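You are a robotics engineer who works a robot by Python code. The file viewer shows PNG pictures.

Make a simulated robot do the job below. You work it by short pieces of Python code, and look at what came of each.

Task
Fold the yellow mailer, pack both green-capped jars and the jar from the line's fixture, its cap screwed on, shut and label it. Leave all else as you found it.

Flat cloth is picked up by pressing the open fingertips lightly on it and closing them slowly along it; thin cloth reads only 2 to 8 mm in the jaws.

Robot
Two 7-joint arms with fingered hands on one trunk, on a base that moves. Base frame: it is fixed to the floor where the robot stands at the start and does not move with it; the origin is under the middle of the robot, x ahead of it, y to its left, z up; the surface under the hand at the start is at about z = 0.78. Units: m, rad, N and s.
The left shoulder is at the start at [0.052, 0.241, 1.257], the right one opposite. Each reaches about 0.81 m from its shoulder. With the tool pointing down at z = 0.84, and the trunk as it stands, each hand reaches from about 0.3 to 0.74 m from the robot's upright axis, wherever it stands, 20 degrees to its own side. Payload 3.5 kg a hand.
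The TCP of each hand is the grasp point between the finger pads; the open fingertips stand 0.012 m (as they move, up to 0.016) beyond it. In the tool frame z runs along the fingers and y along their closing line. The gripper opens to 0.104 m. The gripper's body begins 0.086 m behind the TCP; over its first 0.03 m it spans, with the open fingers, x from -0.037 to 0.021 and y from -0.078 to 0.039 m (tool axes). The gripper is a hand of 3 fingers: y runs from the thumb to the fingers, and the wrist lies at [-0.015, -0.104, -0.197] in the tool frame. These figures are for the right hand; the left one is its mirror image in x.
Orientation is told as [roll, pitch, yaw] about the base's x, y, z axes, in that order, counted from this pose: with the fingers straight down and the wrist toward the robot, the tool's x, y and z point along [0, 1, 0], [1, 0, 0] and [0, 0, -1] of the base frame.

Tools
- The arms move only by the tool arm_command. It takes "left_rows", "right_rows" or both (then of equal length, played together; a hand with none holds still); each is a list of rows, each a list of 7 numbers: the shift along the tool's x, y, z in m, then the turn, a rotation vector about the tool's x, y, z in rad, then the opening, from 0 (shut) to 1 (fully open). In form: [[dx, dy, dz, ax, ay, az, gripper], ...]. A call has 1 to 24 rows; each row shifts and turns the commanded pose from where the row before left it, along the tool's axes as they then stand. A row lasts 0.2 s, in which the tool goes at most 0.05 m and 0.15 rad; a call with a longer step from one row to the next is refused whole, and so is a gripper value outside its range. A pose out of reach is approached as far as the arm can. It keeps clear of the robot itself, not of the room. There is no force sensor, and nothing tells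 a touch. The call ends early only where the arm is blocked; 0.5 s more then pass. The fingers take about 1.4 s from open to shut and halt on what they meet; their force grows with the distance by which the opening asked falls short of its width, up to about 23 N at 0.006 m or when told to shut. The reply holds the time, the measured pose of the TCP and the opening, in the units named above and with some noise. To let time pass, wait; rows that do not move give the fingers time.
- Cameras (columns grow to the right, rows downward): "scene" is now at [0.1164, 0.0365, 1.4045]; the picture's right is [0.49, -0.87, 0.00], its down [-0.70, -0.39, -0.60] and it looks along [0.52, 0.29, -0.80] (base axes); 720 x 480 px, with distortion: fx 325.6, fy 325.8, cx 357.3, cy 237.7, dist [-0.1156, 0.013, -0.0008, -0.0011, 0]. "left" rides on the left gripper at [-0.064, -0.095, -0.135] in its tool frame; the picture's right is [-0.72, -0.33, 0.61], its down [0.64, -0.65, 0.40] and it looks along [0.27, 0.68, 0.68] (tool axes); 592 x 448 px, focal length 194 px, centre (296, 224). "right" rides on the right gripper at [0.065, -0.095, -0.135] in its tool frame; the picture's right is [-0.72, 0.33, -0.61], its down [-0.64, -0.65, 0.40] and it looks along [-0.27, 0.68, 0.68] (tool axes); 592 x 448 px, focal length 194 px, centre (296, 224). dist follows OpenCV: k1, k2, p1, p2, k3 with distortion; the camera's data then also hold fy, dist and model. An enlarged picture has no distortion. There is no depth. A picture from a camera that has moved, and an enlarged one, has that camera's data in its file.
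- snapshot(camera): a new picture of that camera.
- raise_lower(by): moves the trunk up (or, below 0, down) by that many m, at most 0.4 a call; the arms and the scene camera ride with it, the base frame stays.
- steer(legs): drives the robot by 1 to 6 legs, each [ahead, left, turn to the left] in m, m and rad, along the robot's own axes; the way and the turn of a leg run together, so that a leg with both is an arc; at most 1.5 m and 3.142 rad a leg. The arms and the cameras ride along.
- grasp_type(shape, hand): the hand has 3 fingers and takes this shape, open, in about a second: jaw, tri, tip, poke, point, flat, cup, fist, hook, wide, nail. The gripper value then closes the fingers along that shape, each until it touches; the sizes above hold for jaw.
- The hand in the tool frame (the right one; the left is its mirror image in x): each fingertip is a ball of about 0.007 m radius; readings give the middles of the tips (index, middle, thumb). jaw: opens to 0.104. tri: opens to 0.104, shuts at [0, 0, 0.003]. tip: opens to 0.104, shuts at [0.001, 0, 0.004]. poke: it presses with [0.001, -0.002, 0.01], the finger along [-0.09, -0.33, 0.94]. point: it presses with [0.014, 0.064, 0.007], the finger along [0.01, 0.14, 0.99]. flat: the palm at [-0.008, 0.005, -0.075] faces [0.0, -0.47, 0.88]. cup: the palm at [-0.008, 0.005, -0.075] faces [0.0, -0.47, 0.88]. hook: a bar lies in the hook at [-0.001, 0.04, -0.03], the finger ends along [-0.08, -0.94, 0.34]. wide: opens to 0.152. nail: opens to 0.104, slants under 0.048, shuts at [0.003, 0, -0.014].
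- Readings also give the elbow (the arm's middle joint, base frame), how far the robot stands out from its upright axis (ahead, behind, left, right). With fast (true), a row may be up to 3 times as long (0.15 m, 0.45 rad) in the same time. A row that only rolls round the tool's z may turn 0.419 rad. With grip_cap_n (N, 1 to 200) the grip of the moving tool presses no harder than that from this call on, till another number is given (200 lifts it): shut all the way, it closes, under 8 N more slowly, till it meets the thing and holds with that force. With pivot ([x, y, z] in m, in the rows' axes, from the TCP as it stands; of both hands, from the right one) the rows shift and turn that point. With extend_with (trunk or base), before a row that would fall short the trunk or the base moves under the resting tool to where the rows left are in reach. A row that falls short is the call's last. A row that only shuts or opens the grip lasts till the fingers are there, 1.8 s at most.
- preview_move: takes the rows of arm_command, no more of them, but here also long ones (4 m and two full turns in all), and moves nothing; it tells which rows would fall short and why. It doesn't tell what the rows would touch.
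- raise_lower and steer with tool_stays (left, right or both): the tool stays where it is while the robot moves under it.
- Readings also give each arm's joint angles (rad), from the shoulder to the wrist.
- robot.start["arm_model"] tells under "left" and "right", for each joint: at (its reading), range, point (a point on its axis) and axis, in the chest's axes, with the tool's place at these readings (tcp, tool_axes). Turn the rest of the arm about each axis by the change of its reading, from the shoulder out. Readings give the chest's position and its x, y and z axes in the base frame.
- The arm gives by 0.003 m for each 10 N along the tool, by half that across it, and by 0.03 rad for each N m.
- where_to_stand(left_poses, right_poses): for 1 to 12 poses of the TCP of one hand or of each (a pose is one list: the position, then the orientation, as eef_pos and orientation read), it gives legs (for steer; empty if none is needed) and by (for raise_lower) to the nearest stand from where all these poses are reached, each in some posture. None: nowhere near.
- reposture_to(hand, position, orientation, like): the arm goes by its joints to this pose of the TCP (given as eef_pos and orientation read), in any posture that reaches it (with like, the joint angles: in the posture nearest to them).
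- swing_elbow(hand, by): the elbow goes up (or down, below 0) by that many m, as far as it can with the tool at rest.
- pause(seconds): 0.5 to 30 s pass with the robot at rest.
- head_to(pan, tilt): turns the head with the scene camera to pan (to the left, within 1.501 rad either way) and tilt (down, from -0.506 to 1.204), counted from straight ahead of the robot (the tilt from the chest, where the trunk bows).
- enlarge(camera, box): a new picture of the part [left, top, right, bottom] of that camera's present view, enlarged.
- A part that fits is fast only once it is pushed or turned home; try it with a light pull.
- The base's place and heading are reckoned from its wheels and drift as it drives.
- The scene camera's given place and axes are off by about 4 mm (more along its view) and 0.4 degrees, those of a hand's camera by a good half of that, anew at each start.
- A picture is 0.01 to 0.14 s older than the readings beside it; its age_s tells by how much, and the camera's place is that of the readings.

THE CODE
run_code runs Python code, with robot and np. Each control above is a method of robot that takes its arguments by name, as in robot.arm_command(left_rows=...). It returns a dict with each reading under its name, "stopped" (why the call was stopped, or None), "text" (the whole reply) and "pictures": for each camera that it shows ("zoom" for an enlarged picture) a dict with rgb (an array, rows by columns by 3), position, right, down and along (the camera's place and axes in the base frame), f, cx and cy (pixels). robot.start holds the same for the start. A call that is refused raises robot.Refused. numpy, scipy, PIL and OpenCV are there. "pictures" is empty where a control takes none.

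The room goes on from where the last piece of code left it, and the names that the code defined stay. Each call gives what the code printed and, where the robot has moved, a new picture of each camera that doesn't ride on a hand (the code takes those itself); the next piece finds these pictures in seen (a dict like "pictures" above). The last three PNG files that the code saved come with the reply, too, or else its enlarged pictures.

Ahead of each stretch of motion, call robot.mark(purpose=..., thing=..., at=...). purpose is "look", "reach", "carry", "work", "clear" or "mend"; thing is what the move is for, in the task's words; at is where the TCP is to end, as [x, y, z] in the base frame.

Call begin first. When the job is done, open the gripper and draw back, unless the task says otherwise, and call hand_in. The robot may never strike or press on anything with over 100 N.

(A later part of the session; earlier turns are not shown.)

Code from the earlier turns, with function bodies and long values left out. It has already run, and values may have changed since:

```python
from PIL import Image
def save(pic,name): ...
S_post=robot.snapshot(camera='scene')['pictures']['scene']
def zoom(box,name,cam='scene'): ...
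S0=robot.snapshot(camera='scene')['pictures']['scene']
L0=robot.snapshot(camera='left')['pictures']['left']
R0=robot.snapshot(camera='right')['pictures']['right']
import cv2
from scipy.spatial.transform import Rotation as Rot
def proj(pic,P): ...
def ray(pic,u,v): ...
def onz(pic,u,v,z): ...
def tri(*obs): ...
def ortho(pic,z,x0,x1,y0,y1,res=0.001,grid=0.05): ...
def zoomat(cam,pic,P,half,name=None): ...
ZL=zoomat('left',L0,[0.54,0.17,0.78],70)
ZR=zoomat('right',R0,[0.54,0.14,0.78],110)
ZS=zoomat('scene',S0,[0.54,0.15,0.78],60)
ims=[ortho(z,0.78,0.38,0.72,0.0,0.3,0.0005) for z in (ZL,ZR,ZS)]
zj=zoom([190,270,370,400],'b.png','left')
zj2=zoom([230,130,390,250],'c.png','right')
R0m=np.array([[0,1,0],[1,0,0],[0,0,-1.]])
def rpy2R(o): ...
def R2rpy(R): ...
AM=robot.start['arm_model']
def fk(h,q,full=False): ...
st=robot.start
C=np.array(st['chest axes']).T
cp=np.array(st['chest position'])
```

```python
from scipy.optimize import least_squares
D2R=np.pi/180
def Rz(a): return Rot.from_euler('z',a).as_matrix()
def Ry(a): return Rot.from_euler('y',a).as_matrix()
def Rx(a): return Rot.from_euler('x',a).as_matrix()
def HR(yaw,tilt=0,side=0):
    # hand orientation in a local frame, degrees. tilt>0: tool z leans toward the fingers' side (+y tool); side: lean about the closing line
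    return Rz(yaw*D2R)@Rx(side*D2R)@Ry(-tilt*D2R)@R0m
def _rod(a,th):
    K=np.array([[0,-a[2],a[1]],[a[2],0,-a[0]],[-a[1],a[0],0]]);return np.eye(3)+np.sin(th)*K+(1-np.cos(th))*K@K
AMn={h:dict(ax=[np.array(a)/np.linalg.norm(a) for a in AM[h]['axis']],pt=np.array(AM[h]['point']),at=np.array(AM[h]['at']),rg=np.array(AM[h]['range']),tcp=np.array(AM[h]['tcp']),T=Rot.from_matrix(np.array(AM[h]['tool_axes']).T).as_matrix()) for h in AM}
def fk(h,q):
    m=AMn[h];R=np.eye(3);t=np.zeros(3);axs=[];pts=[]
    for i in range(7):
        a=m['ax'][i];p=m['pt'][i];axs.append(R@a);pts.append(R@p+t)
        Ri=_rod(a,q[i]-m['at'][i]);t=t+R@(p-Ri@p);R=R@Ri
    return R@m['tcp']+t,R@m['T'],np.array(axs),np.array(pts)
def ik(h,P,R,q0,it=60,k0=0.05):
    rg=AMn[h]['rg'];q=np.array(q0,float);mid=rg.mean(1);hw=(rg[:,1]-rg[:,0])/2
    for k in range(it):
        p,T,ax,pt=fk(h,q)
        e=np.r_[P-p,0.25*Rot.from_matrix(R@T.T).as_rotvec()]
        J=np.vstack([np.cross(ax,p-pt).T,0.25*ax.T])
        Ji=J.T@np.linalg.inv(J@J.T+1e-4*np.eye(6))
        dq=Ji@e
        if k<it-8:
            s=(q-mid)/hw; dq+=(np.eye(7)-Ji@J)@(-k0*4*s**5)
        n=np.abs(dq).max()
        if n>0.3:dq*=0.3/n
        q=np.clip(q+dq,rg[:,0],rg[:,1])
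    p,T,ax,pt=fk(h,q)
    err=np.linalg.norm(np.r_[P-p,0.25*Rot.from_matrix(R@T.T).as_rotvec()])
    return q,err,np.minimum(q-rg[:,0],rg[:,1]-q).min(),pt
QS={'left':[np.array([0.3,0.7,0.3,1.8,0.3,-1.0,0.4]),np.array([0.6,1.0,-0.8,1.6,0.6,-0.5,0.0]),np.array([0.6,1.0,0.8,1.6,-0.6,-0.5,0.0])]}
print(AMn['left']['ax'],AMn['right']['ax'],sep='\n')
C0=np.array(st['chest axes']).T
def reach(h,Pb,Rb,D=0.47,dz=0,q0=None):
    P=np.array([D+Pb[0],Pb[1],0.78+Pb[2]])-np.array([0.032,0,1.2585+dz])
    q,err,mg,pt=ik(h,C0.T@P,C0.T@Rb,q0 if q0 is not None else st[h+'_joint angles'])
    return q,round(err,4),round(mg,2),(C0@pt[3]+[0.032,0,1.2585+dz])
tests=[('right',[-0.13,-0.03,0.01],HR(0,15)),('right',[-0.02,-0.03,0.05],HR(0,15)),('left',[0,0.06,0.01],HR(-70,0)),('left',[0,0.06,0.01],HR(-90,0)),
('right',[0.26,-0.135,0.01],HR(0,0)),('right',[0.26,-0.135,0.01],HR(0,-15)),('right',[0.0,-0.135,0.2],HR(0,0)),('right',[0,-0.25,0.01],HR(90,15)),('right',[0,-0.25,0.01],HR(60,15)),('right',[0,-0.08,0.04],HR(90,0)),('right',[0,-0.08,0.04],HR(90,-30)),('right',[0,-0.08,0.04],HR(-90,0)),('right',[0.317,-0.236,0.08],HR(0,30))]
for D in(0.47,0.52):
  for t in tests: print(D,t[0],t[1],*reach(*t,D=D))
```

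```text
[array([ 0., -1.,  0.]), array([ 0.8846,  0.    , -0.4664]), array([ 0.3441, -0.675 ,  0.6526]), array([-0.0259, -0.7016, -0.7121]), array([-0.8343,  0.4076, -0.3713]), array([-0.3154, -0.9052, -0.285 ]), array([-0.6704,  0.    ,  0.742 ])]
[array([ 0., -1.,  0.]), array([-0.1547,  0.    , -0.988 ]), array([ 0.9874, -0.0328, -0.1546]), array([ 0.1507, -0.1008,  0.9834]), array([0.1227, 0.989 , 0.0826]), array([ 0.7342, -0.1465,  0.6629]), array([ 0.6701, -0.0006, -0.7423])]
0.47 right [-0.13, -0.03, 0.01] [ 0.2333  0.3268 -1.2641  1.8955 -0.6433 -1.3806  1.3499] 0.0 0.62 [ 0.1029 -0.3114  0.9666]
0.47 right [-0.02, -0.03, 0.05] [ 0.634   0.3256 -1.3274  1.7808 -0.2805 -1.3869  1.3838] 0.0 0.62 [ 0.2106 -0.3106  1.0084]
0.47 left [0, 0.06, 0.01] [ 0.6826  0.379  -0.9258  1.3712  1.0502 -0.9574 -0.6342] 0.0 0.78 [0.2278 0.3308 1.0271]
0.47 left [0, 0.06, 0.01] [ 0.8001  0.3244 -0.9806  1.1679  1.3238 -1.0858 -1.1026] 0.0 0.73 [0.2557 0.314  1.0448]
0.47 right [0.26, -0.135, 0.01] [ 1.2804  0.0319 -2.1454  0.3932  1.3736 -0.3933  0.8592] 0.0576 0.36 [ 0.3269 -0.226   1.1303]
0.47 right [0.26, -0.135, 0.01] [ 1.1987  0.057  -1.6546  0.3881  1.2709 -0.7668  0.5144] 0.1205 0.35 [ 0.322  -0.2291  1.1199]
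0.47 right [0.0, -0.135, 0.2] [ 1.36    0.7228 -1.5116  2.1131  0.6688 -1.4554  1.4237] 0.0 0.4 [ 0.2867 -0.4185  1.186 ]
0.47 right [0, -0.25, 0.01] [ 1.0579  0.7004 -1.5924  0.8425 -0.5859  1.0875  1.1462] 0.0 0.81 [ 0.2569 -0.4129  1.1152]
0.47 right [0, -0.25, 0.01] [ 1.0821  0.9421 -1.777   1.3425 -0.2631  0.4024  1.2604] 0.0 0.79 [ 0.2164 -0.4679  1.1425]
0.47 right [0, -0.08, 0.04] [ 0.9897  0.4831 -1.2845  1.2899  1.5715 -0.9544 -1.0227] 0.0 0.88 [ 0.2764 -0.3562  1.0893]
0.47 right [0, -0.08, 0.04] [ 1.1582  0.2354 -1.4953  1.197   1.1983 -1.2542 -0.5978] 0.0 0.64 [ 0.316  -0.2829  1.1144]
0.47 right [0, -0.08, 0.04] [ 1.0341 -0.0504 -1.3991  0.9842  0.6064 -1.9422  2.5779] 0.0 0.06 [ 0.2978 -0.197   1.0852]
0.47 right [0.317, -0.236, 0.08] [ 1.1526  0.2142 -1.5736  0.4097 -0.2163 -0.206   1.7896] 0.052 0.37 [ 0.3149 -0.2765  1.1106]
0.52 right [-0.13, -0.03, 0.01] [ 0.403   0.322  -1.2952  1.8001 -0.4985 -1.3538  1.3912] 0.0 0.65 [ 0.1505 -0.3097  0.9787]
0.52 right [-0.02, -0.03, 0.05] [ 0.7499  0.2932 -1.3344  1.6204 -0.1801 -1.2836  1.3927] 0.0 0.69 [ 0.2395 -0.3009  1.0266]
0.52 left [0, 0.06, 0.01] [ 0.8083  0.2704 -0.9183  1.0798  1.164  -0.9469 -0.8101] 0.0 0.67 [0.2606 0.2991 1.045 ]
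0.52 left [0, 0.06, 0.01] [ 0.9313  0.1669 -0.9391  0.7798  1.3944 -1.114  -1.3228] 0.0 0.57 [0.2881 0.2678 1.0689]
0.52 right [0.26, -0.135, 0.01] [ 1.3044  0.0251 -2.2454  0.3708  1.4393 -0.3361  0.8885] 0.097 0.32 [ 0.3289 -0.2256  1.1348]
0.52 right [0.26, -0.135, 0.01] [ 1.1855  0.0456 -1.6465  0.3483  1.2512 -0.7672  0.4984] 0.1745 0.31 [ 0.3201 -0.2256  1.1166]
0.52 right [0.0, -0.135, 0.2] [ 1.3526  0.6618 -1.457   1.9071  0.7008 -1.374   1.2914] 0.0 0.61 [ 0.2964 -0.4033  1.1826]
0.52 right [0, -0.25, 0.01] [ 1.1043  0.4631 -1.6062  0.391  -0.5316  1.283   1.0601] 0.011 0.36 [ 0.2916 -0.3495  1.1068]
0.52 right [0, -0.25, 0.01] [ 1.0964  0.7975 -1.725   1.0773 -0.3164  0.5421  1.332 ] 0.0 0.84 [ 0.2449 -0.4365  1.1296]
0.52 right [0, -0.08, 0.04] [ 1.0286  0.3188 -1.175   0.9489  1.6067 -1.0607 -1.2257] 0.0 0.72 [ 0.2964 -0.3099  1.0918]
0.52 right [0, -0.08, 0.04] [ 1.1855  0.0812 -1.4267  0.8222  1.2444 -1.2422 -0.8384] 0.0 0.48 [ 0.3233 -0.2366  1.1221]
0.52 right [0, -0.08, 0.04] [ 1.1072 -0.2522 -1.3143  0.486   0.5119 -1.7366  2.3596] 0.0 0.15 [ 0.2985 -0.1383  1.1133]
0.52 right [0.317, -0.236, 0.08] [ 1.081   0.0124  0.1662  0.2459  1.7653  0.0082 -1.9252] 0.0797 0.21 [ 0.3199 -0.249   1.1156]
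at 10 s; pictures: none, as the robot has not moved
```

```python
tests=[('right',[-0.13,-0.03,0.01],HR(0,15)),('right',[-0.13,-0.03,0.01],HR(30,15)),('right',[0.25,-0.135,0.0],HR(0,0)),('right',[0.25,-0.135,0.0],HR(0,-15)),('right',[0.23,-0.15,0.0],HR(70,15)),('right',[0.19,-0.14,0.0],HR(40,15)),('right',[0.0,-0.135,0.2],HR(0,0)),('right',[0.317,-0.236,0.06],HR(0,40))]
for D,dz in((0.45,0),(0.45,-0.1),(0.45,-0.18),(0.43,-0.1)):
  for t in tests: print(D,dz,t[0],t[1],*reach(*t,D=D,dz=dz))
print(robot.where_to_stand(right_poses=[[0.72,-0.135,0.78,0,0,0],[0.32,-0.03,0.79,0,-0.2,0.3]]))
print(robot.preview_move(right_rows=[[-0.2,0.23,0.2,0,0,0,1]])['text'])
```

```text
0.45 0 right [-0.13, -0.03, 0.01] [ 0.1604  0.3259 -1.2512  1.9256 -0.706  -1.3806  1.3341] 0.0 0.59 [ 0.082  -0.3112  0.9637]
0.45 0 right [-0.13, -0.03, 0.01] [ 0.4216  0.6034 -1.4431  2.023  -0.4226 -0.9814  1.1937] 0.0 0.49 [ 0.1418 -0.3882  1.0079]
0.45 0 right [0.25, -0.135, 0.0] [ 1.1932  0.0061 -2.0093  0.3055  1.3572 -0.4398  0.7303] 0.0538 0.27 [ 0.3159 -0.2163  1.1101]
0.45 0 right [0.25, -0.135, 0.0] [ 1.1964  0.0683 -1.692   0.4191  1.2908 -0.7408  0.545 ] 0.0918 0.38 [ 0.3213 -0.2326  1.1183]
0.45 0 right [0.23, -0.15, 0.0] [ 1.0345  0.1804 -0.9603  0.3349  1.9787 -0.963  -1.6863] 0.0969 0.3 [ 0.3056 -0.2714  1.094 ]
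0.45 0 right [0.19, -0.14, 0.0] [ 1.1449  0.2665 -1.8154  0.5387 -0.2006  0.3076  1.5974] 0.0 0.5 [ 0.3081 -0.293   1.1038]
0.45 0 right [0.0, -0.135, 0.2] [ 1.364   0.7409 -1.5357  2.1903  0.6551 -1.4899  1.4762] 0.0 0.32 [ 0.2837 -0.4229  1.1872]
0.45 0 right [0.317, -0.236, 0.06] [ 1.0942  0.0872 -1.259   0.1278 -1.7619 -0.3238  3.002 ] 0.0371 0.0 [ 0.3123 -0.2395  1.1019]
0.45 -0.1 right [-0.13, -0.03, 0.01] [ 0.1343  0.2593 -1.1556  2.2409 -0.6788 -1.6017  1.0212] 0.0 0.27 [ 0.0771 -0.2924  0.8593]
0.45 -0.1 right [-0.13, -0.03, 0.01] [ 0.5818  0.6384 -1.4458  2.3513 -0.2147 -1.2762  1.0905] 0.0 0.16 [ 0.1777 -0.3973  0.9301]
0.45 -0.1 right [0.25, -0.135, 0.0] [ 1.2802  0.0303 -1.2586  0.4088  0.8251 -0.7517  0.5388] 0.0 0.37 [ 0.336  -0.2223  1.053 ]
0.45 -0.1 right [0.25, -0.135, 0.0] [ 1.3456  0.0476 -1.4766  0.4086  1.1872 -0.9521  0.451 ] 0.048 0.37 [ 0.3406 -0.2262  1.0658]
0.45 -0.1 right [0.23, -0.15, 0.0] [ 1.282   0.0873 -0.9469  0.0349  1.9598 -1.129  -1.7008] 0.0511 0.0 [ 0.3393 -0.2436  1.0608]
0.45 -0.1 right [0.19, -0.14, 0.0] [ 1.565   0.4325 -2.2622  1.0845  0.4331  0.0985  1.3673] 0.0 0.3 [ 0.332  -0.3468  1.1117]
0.45 -0.1 right [0.0, -0.135, 0.2] [ 1.7657  0.7482 -1.6108  2.2288  1.0072 -1.4975  1.51  ] 0.0 0.28 [ 0.2913 -0.4246  1.181 ]
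0.45 -0.1 right [0.317, -0.236, 0.06] [ 1.0403  0.3385 -1.021   0.7705 -0.5413 -0.3278  1.5648] 0.0 0.74 [ 0.2989 -0.3175  0.9991]
0.45 -0.18 right [-0.13, -0.03, 0.01] [ 1.5358  0.0973 -2.0513  2.4236  0.4821 -2.0071  2.327 ] 0.0059 0.0 [ 0.3506 -0.2444  1.0261]
0.45 -0.18 right [-0.13, -0.03, 0.01] [ 0.8647  0.6045 -1.4911  2.5133  0.0113 -1.5397  1.1624] 0.017 0.0 [ 0.2387 -0.3883  0.8896]
0.45 -0.18 right [0.25, -0.135, 0.0] [ 1.3721  0.1867 -1.2716  0.7597  0.8234 -0.9885  0.6601] 0.0 0.59 [ 0.3434 -0.2695  0.9994]
0.45 -0.18 right [0.25, -0.135, 0.0] [ 1.47    0.0544 -1.3742  0.4362  1.1546 -1.1039  0.4214] 0.029 0.4 [ 0.3502 -0.2287  1.0252]
0.45 -0.18 right [0.23, -0.15, 0.0] [ 1.3184  0.2381 -0.9399  0.389   1.8434 -1.1567 -1.3951] 0.0272 0.35 [ 0.3389 -0.2891  0.9928]
0.45 -0.18 right [0.19, -0.14, 0.0] [ 1.2388  0.6137 -1.306   1.2806  1.3304 -0.5815 -0.1142] 0.0 1.02 [ 0.2946 -0.3915  0.9763]
0.45 -0.18 right [0.0, -0.135, 0.2] [ 2.0182  0.7358 -1.6031  2.166   1.2675 -1.5055  1.4437] 0.0 0.35 [ 0.2797 -0.4216  1.1611]
0.45 -0.18 right [0.317, -0.236, 0.06] [ 1.1819  0.4905 -1.1774  1.0497 -0.1121 -0.5085  1.3232] 0.0 0.89 [ 0.3043 -0.3592  0.9584]
0.43 -0.1 right [-0.13, -0.03, 0.01] [ 0.0089  0.2326 -1.1259  2.2693 -0.774  -1.5525  0.9631] 0.0 0.24 [ 0.0404 -0.2848  0.8572]
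0.43 -0.1 right [-0.13, -0.03, 0.01] [ 0.5103  0.6358 -1.445   2.3897 -0.2789 -1.306   1.0698] 0.0 0.12 [ 0.1614 -0.3967  0.9213]
0.43 -0.1 right [0.25, -0.135, 0.0] [ 1.2282  0.1831 -1.2827  0.749   0.7149 -0.8667  0.7305] 0.0 0.58 [ 0.3293 -0.2683  1.038 ]
0.43 -0.1 right [0.25, -0.135, 0.0] [ 1.3461  0.0573 -1.4512  0.4372  1.1619 -0.9656  0.4648] 0.027 0.4 [ 0.341  -0.2293  1.0666]
0.43 -0.1 right [0.23, -0.15, 0.0] [ 1.2786  0.0954 -0.8987  0.0349  1.9124 -1.1375 -1.7061] 0.0318 0.0 [ 0.3393 -0.2468  1.0609]
0.43 -0.1 right [0.19, -0.14, 0.0] [ 1.5701  0.501  -2.2266  1.2208  1.0685  0.0229  0.6799] 0.0 0.34 [ 0.3247 -0.3654  1.1146]
0.43 -0.1 right [0.0, -0.135, 0.2] [ 1.794   0.7594 -1.6348  2.305   1.0156 -1.5175  1.573 ] 0.0 0.21 [ 0.2885 -0.4273  1.1868]
0.43 -0.1 right [0.317, -0.236, 0.06] [ 1.001   0.4312 -1.073   0.9606 -0.4663 -0.4278  1.5428] 0.0 0.83 [ 0.2854 -0.3436  0.9934]
{'stopped': None, 'text': 'legs: [[0.15, 0.15, 0.0], [0.0, 0.0, 0.262]]\nby: 0.0', 'legs': [[0.15, 0.15, 0.0], [0.0, 0.0, 0.262]], 'by': 0.0, 'pictures': {}}
right hand would fall short: row 1 (row 1: the arm is stretched; short by 0.097 m and 0.0 rad; the last pose is in reach with the trunk moved by -0.2 m; with extend_with the robot looks for a place from which the rows are in reach)
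right fingertips at the last pose, as now bent (base frame): [[0.802, -0.129, 0.799], [0.803, -0.146, 0.798], [0.685, -0.135, 0.8]]
at 10 s; pictures: scene
```

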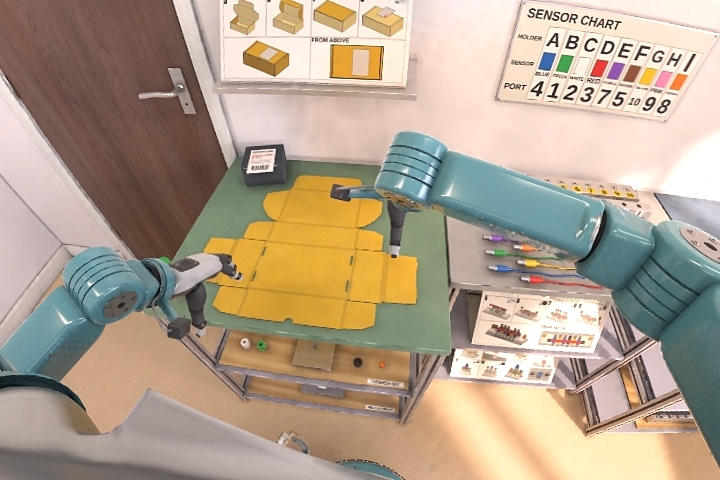

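```python
CMD={};LAST={}
def sync(r,hs=('left','right')):
    for h in hs:
        g=CMD[h][2] if h in CMD else 1.0
        CMD[h]=[np.array(r[h+'_eef_pos'],float),rpy2R(r[h+'_orientation']),g]
def keep(r):
    LAST.clear();LAST.update(r);return r
robot.mark(purpose='reach',thing='the yellow mailer',at=[0.566,0.364,1.0])
r=keep(robot.steer(legs=[[0.091,0.199,0.182]]));sync(r)
r=keep(robot.head_to(pan=0.0,tilt=0.95))
print(r['text'])
def snap(c): return robot.snapshot(camera=c)['pictures'][c]
S1=snap('scene');L1=snap('left');R1=snap('right');save(L1,'a.png');save(R1,'b.png')
```

```text
time_s: 12.7
left_eef_pos: [0.319, 0.5985, 0.927]
left_orientation: [0.002, -0.001, 0.178]
left_opening: 0.1038
left_shape: jaw
left_fingertips: [[-0.0061, 0.058, 0.0026], [0.0112, 0.0592, 0.004], [0.0001, -0.0583, 0.0015]]
left_joint angles: [-0.485, 0.742, 0.314, 2.506, 0.562, -1.283, 0.44]
left_elbow: [-0.0544, 0.6445, 1.0581]
right_eef_pos: [0.5625, 0.3617, 1.0023]
right_orientation: [0.0, 0.0, 0.178]
right_opening: 0.1038
right_shape: jaw
right_fingertips: [[0.0064, 0.0578, 0.0034], [-0.011, 0.058, 0.0037], [0.0001, -0.0594, 0.0016]]
right_joint angles: [1.415, 0.033, -1.47, 1.494, 0.681, -1.55, 1.424]
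right_elbow: [0.4472, 0.0499, 1.1875]
trunk travel left (down, up): [-0.353, 0.401]
robot x, y, heading: [0.066, 0.2111, 0.181]
stands out: [0.59, 0.24, 0.527, 0.297]
chest position: [0.0986, 0.213, 1.2579]
chest axes: [[0.9803, 0.1762, -0.0889], [-0.1769, 0.9842, 0.0], [0.0874, 0.0157, 0.996]]
head pan, tilt: [0.0, 0.951]
at 13 s; pictures: scene, a.png, b.png
```

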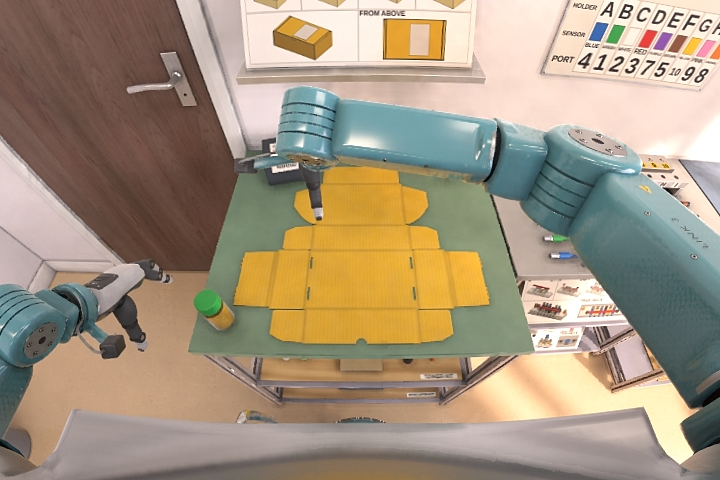

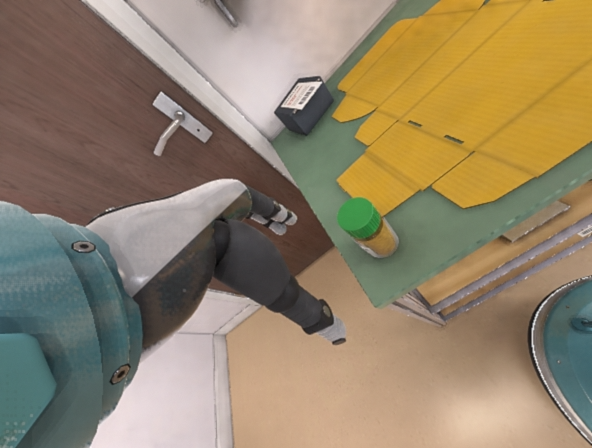

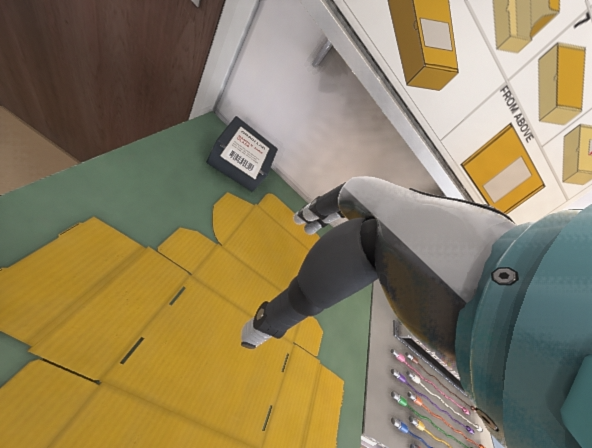

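```python
WO=np.array([0.5155,0.288,0.78]);WA=0.18
def w2b(p): return np.asarray(p,float)@Rz(WA).T+WO
def b2w(p): return (np.asarray(p,float)-WO)@Rz(WA)
def orthoW(pic,z,u0,u1,v0,v1,res=0.0005,grid=0.05):
    us=u1-res*np.arange(int(round((u1-u0)/res)));vs=v1-res*np.arange(int(round((v1-v0)/res)))
    U,V=np.meshgrid(us,vs,indexing='ij')
    uv=proj(pic,w2b(np.stack([U.ravel(),V.ravel(),np.full(U.size,z)],-1))).reshape(*U.shape,2).astype(np.float32)-0.5
    im=cv2.remap(np.ascontiguousarray(pic['rgb']).astype(np.uint8),uv[...,0],uv[...,1],cv2.INTER_CUBIC)
    if grid:
        for x in np.arange(np.ceil(u0/grid)*grid,u1,grid):
            i=int(round((u1-x)/res));cv2.putText(im,'%.2f'%x,(2,i+4),0,0.35,(255,0,0),1)
            for y in np.arange(np.ceil(v0/grid)*grid,v1,grid):
                j=int(round((v1-y)/res));cv2.drawMarker(im,(j,i),(255,0,0),0,5,1)
        for y in np.arange(np.ceil(v0/grid)*grid,v1,grid):
            j=int(round((v1-y)/res));cv2.putText(im,'%.2f'%y,(j-14,12),0,0.35,(255,0,0),1)
    return im
def png(im,n): Image.fromarray(im).save(n)
Z3=zoom([220,160,500,355],'a.png')
png(orthoW(Z3,0.003,-0.2,0.4,-0.3,0.3,0.0005),'a.png')
ZR1=zoom([0,180,354,448],'b.png','right');png(orthoW(ZR1,0.003,-0.2,0.2,-0.15,0.3,0.0005),'b.png')
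ZL1=zoom([312,0,592,212],'c.png','left');png(orthoW(ZL1,0.003,-0.2,0.2,-0.15,0.3,0.0005),'c.png')
```

```text
at 13 s; pictures: a.png, b.png, c.png
```

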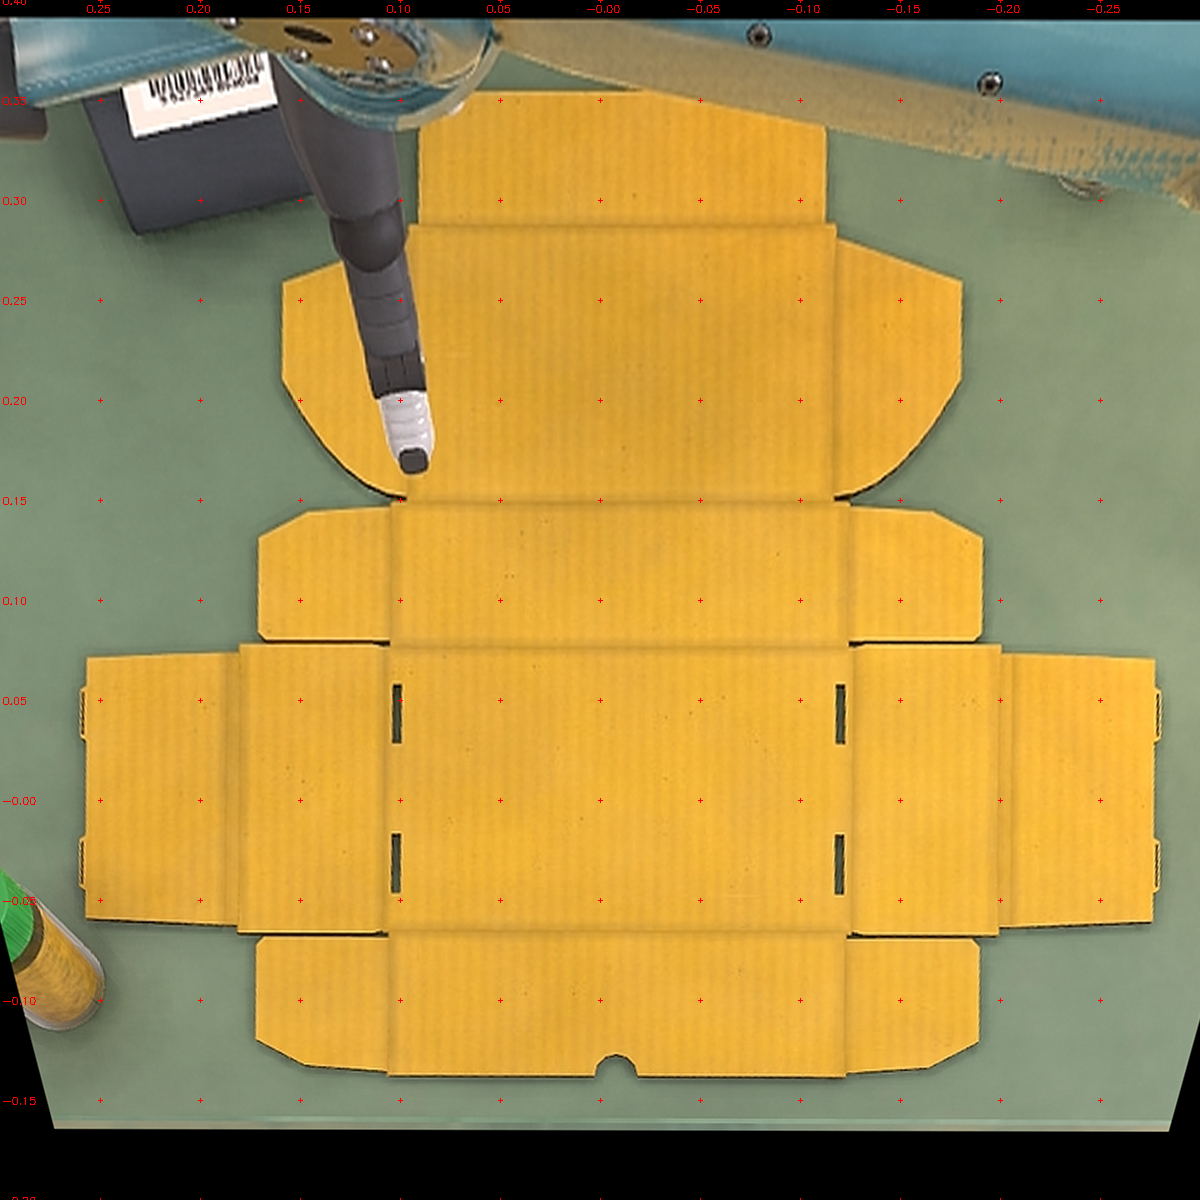

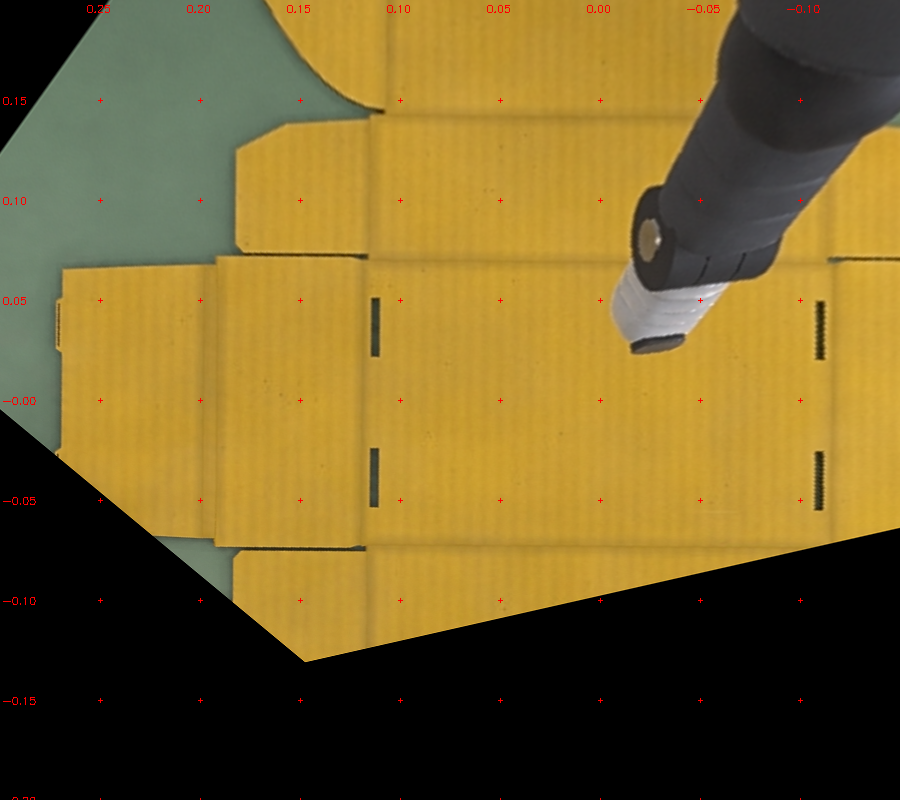

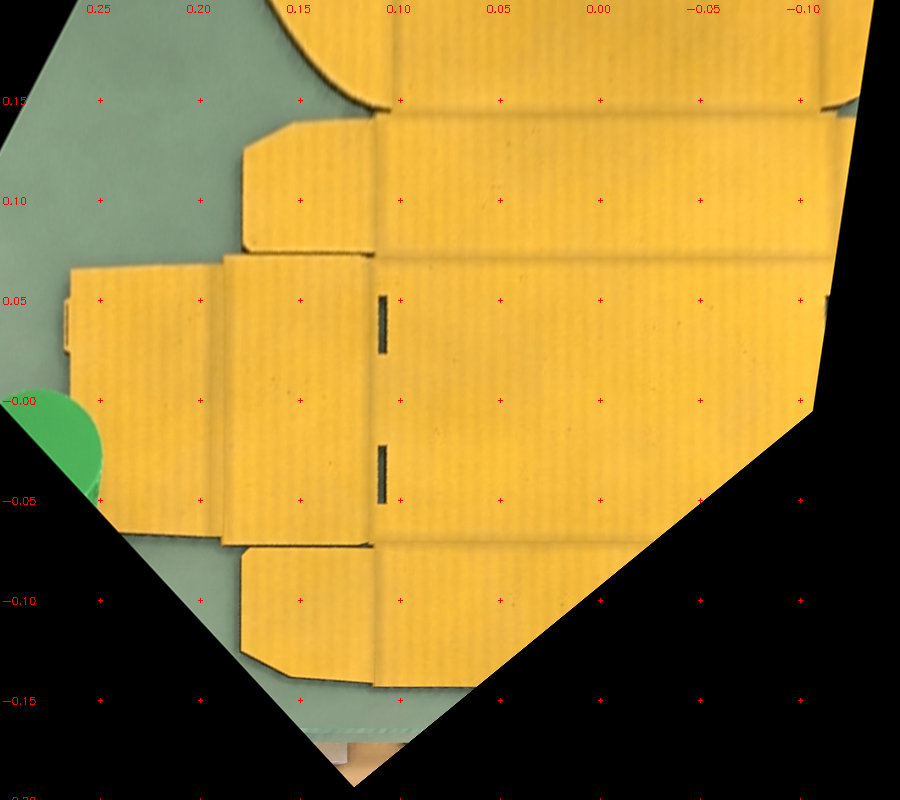

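```python
from scipy.spatial.transform import Slerp
HIST=[]
def cw(h):
    p,R,g=CMD[h];return b2w(p),Rz(-WA)@R,g
def meas(h,r=None):
    r=r or LAST;return b2w(r[h+'_eef_pos']),Rz(-WA)@rpy2R(r[h+'_orientation'])
def mirror(h): return 1 if h=='right' else -1
def tips(h,r=None):
    r=r or LAST;p,R=meas(h,r);return p+np.array(r[h+'_fingertips'])@R.T
def expand(L,Rr,v,w,dg):
    keys={'left':L,'right':Rr};hs=[h for h in keys if keys[h]]
    n=max(len(keys[h]) for h in hs);out={h:[] for h in hs};cur={h:cw(h) for h in hs}
    for i in range(n):
        vi=v[i] if isinstance(v,(list,tuple)) else v
        wi=w[i] if isinstance(w,(list,tuple)) else w
        nxt={};m=1
        for h in hs:
            k=keys[h][i] if i<len(keys[h]) else None
            if k is None:k=cur[h]
            p=cur[h][0] if k[0] is None else np.array(k[0],float);R=cur[h][1] if len(k)<2 or k[1] is None else k[1];g=cur[h][2] if len(k)<3 or k[2] is None else k[2]
            nxt[h]=(p,R,g)
            m=max(m,int(np.ceil(np.linalg.norm(p-cur[h][0])/vi-1e-6)),int(np.ceil(Rot.from_matrix(cur[h][1].T@R).magnitude()/wi-1e-6)),int(np.ceil(abs(g-cur[h][2])/dg-1e-6)))
        for h in hs:
            rv=Rot.from_matrix(cur[h][1].T@nxt[h][1]).as_rotvec()
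            for j in range(1,m+1):
                s=j/m;out[h].append((cur[h][0]+s*(nxt[h][0]-cur[h][0]),cur[h][1]@Rot.from_rotvec(rv*s).as_matrix(),cur[h][2]+s*(nxt[h][2]-cur[h][2])))
            cur[h]=nxt[h]
    return out
def torows(start,seq):
    rows=[];p,R,g=start
    for q,T,g in seq:
        rows.append([float(x) for x in np.r_[R.T@(q-p),Rot.from_matrix(R.T@T).as_rotvec(),min(1,max(0,g))]]);p,R=q,T
    return rows
def status(hs=('left','right')):
    for h in hs:
        p,R=meas(h);c=cw(h)
        print(h,'W',p,'err mm',np.round((p-c[0])*1000,1),'rot err',np.round(Rot.from_matrix(R@c[1].T).as_rotvec(),3),'open',LAST[h+'_opening'],'q',np.round(LAST[h+'_joint angles'],2))
def go(L=None,Rr=None,v=0.04,w=0.14,dg=0.3,preview=False,quiet=False,**kw):
    out=expand(L,Rr,v,w,dg);n=len(next(iter(out.values())))
    if preview:
        a={h+'_rows':torows(cw(h),out[h][::-1][::int(np.ceil(n/24))][::-1]) for h in out}
        print(n,'rows;',robot.preview_move(**a)['text']);return out
    nc=int(np.ceil(n/24));sz=int(np.ceil(n/nc))
    for i in range(0,n,sz):
        a={h+'_rows':torows(cw(h),out[h][i:i+sz]) for h in out}
        r=keep(robot.arm_command(**a,**kw));HIST.append({k:x for k,x in r.items() if k!='pictures'})
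        for h in out:
            p,R,g=out[h][i:i+sz][-1];CMD[h]=[w2b(p),Rz(WA)@R,g]
        extra=[l for l in r['text'].split('\n') if not any(l.startswith(s) for s in('time_s','left_','right_','trunk travel','robot x','stands out','chest','head pan'))]
        if extra: print('TEXT:',extra)
        if r['stopped']:
            print('STOPPED',r['stopped']);status();sync(r,list(out));return r
    if not quiet: status(list(out))
    return r
def mark(purpose,thing,p): robot.mark(purpose=purpose,thing=thing,at=[float(x) for x in w2b(p)])
mark('reach',"the yellow mailer's front wall",[-0.125,-0.05,0.05])
r=keep(robot.grasp_type(shape='nail',hand='right'));print(r['right_fingertips'],r['right_opening'])
Lk=[([-0.10,0.27,0.17],HR(-25,5),0.7),([-0.02,0.13,0.13],HR(-65,10),0.2),([0.0,0.08,0.045],HR(-80,10),0)]
Rk=[([-0.01,0.0,0.19],HR(5,3),0.8),([-0.10,-0.045,0.11],HR(12,8),0.55),([-0.125,-0.05,0.05],HR(15,10),0.4)]
o=go(Lk,Rk,preview=True)
```

```text
[[0.0004, 0.0579, 0.0025], [-0.0094, -0.0029, -0.0422], [0.0001, -0.0594, 0.0016]] 0.0975
13 rows; every row is in reach
left fingertips at the last pose, as now bent (base frame): [[0.516, 0.309, 0.833], [0.532, 0.314, 0.832], [0.481, 0.419, 0.813]]
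right fingertips at the last pose, as now bent (base frame): [[0.453, 0.242, 0.838], [0.394, 0.204, 0.876], [0.348, 0.192, 0.818]]
at 15 s; pictures: scene
```

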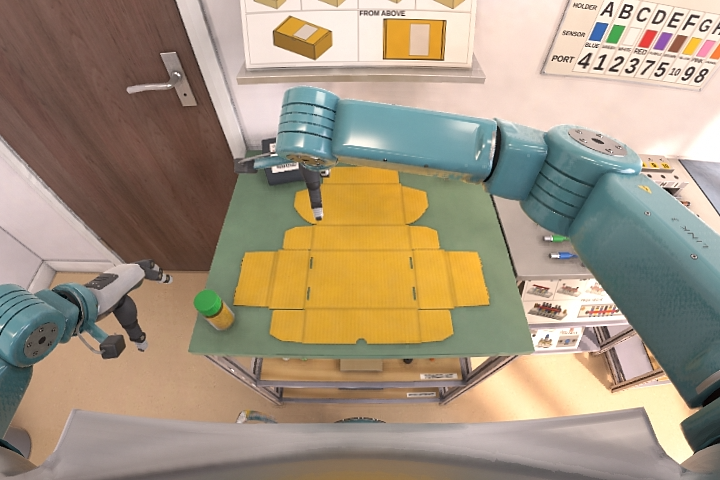

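```python
r=go(Lk,Rk)
print(r['right_fingertips'],r['left_fingertips'])
S2=snap('scene');L2=snap('left');R2=snap('right');save(L2,'a.png');save(R2,'b.png')
zc=zoomat('left',L2,w2b([-0.125,-0.05,0.06]),60,'c.png')
```

```text
TEXT: ["left joints allow a turn about the tool's z of: [2.269, -1.571]", "right joints allow a turn about the tool's z of: [1.222, -1.745]"]
left W [-0.0008  0.0779  0.0456] err mm [-0.8 -2.1  0.6] rot err [-0.003 -0.001 -0.002] open 0.0 q [ 0.56  0.44 -0.7   1.47  1.28 -1.08 -1.  ]
right W [-0.1244 -0.0491  0.0517] err mm [0.6 0.9 1.7] rot err [-0.001 -0.003 -0.003] open 0.0422 q [ 1.03  0.49 -2.    2.16 -0.14 -1.48  1.76]
[[0.001, 0.0286, -0.0135], [-0.0088, -0.0043, -0.0472], [0.0006, -0.0288, -0.0151]] [[-0.0058, 0.0042, 0.0043], [0.0105, 0.0059, 0.0034], [-0.0005, -0.0064, 0.0027]]
at 20 s; pictures: scene, a.png, b.png, c.png
```

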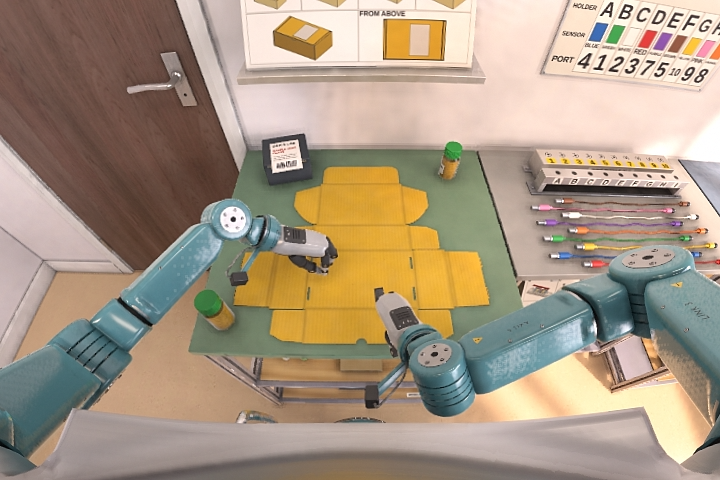

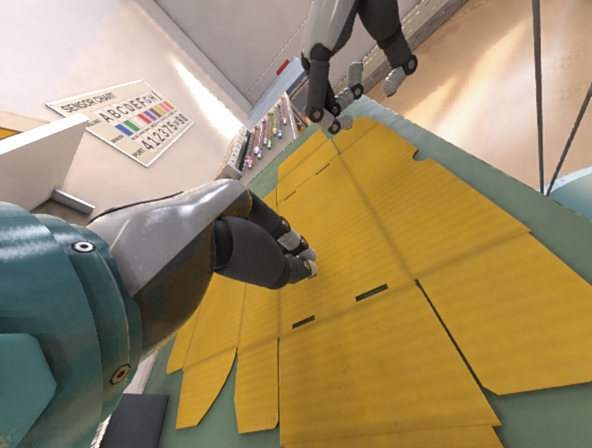

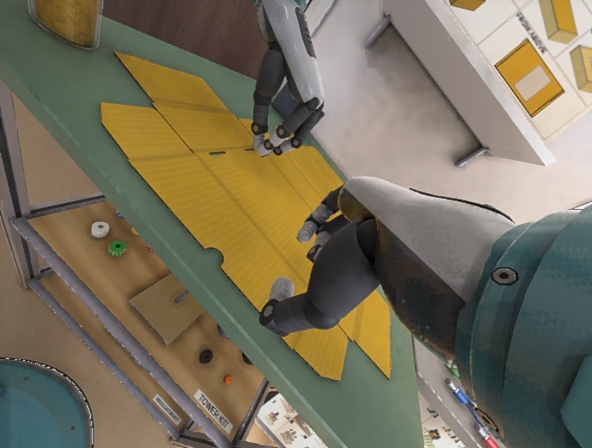

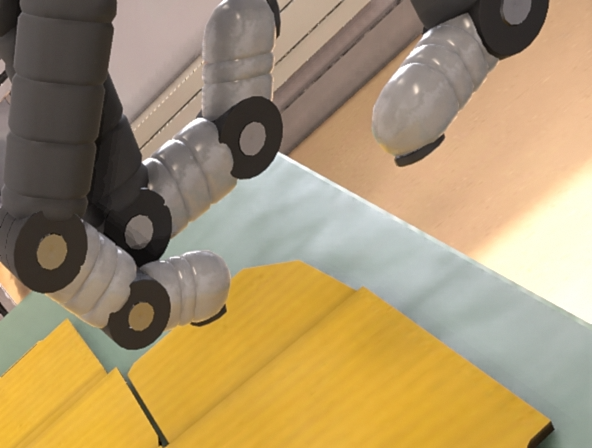

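```python
def planeview(pic,o,ex,ey,xr,yr,res=0.0002,grid=0.01,lab=1):
    # o, ex, ey in W; image right = ex, image up = ey
    xs=np.arange(xr[0],xr[1],res);ys=np.arange(yr[1],yr[0],-res)
    X,Y=np.meshgrid(xs,ys)
    P=np.asarray(o)+X.ravel()[:,None]*np.asarray(ex)+Y.ravel()[:,None]*np.asarray(ey)
    uv=proj(pic,w2b(P)).reshape(*X.shape,2).astype(np.float32)-0.5
    im=cv2.remap(np.ascontiguousarray(pic['rgb']).astype(np.uint8),uv[...,0],uv[...,1],cv2.INTER_CUBIC)
    for x in np.arange(np.ceil(xr[0]/grid)*grid,xr[1],grid):
        j=int(round((x-xr[0])/res));cv2.putText(im,'%d'%round(x*1000),(j-10,12),0,0.35,(255,0,0),1)
        for y in np.arange(np.ceil(yr[0]/grid)*grid,yr[1],grid):
            i=int(round((yr[1]-y)/res));cv2.drawMarker(im,(j,i),(255,0,0),0,5,1)
    for y in np.arange(np.ceil(yr[0]/grid)*grid,yr[1],grid):
        i=int(round((yr[1]-y)/res));cv2.putText(im,'%d'%round(y*1000),(2,i+4),0,0.35,(255,0,0),1)
    return im
zc=zoom([270,0,470,151],'c.png','left')
p,R=meas('right')
png(planeview(zc,p,-R[:,1],-R[:,2],(-0.08,0.08),(-0.02,0.11)),'a.png')
print((b2w(zc['position'])-p)@R)
zd=zoom([200,60,380,196],'b.png','right')
```

```text
[ 0.2143  0.1143 -0.0921]
at 20 s; pictures: c.png, a.png, b.png
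```

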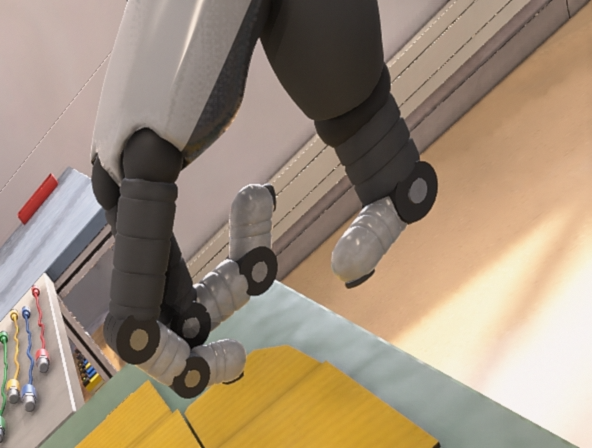

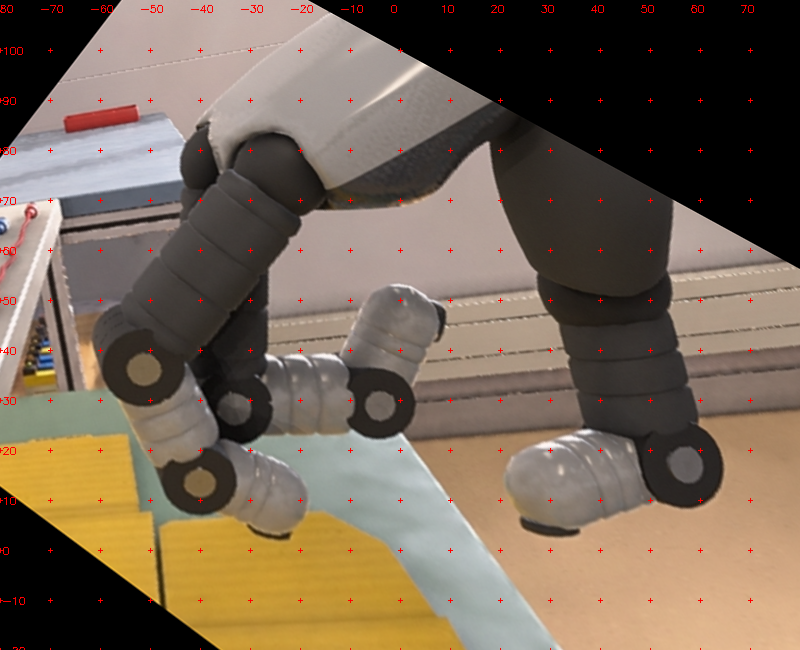

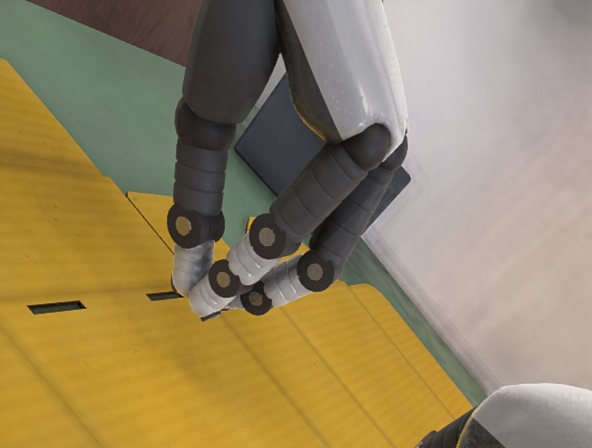

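```python
print(orthoW(R2,0.002,-0.2,0.1,-0.15,0.2).shape)
zr=zoom([130,150,370,331],'b.png','right')
png(orthoW(zr,0.002,-0.19,0.0,-0.15,0.1,0.0004,0.01*5),'b.png')
sync(LAST)
def at_tip(target,R,tip):
    return np.array(target,float)-R@np.array(tip,float)
TH=np.array([0.0006,-0.0288,-0.0151])
Rf=HR(5,4)
pR=at_tip([-0.154,-0.045,0.014],Rf,TH)
mark('reach',"the yellow mailer's front wall",pR)
r=go([([0,0.078,0.018],),([0,0.078,0.011],)],[(pR+[0,0,0.008],Rf),(pR,Rf)],v=[0.02,0.004])
print(tips('left'),tips('right'),r['left_fingertips'],r['right_fingertips'])
R3=snap('right');zoomat('right',R3,w2b([-0.15,-0.045,0.005]),50,'a.png')
L3=snap('left');zoomat('left',L3,w2b([-0.14,-0.045,0.01]),50,'c.png')
```

```text
(600, 700, 3)
TEXT: ["left joints allow a turn about the tool's z of: [1.396, -1.396]", "right joints allow a turn about the tool's z of: [1.396, -6.283]"]
left W [0.0013 0.0768 0.0133] err mm [ 1.3 -1.2  2.3] rot err [-0.003 -0.004  0.002] open 0.0 q [ 0.55  0.39 -0.7   1.35  1.3  -1.03 -1.1 ]
right W [-0.125  -0.0432  0.0001] err mm [-0.7 -0.2 -0.8] rot err [0.    0.006 0.003] open 0.042 q [ 0.93  0.4  -1.93  1.96 -0.03 -1.48  1.83]
[[-0.0041  0.0726  0.0097]
 [ 0.0118  0.0754  0.0107]
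 [ 0.0024  0.0782  0.0124]] [[-0.0975 -0.0398  0.0154]
 [-0.1314 -0.0527  0.0469]
 [-0.1546 -0.0453  0.0133]] [[-0.006, 0.0025, 0.0041], [0.0101, 0.0027, 0.0032], [0.0013, -0.0013, 0.0007]] [[0.001, 0.0286, -0.0135], [-0.0088, -0.0043, -0.0472], [0.0006, -0.0288, -0.0151]]
at 21 s; pictures: scene, b.png, a.png, c.png
```

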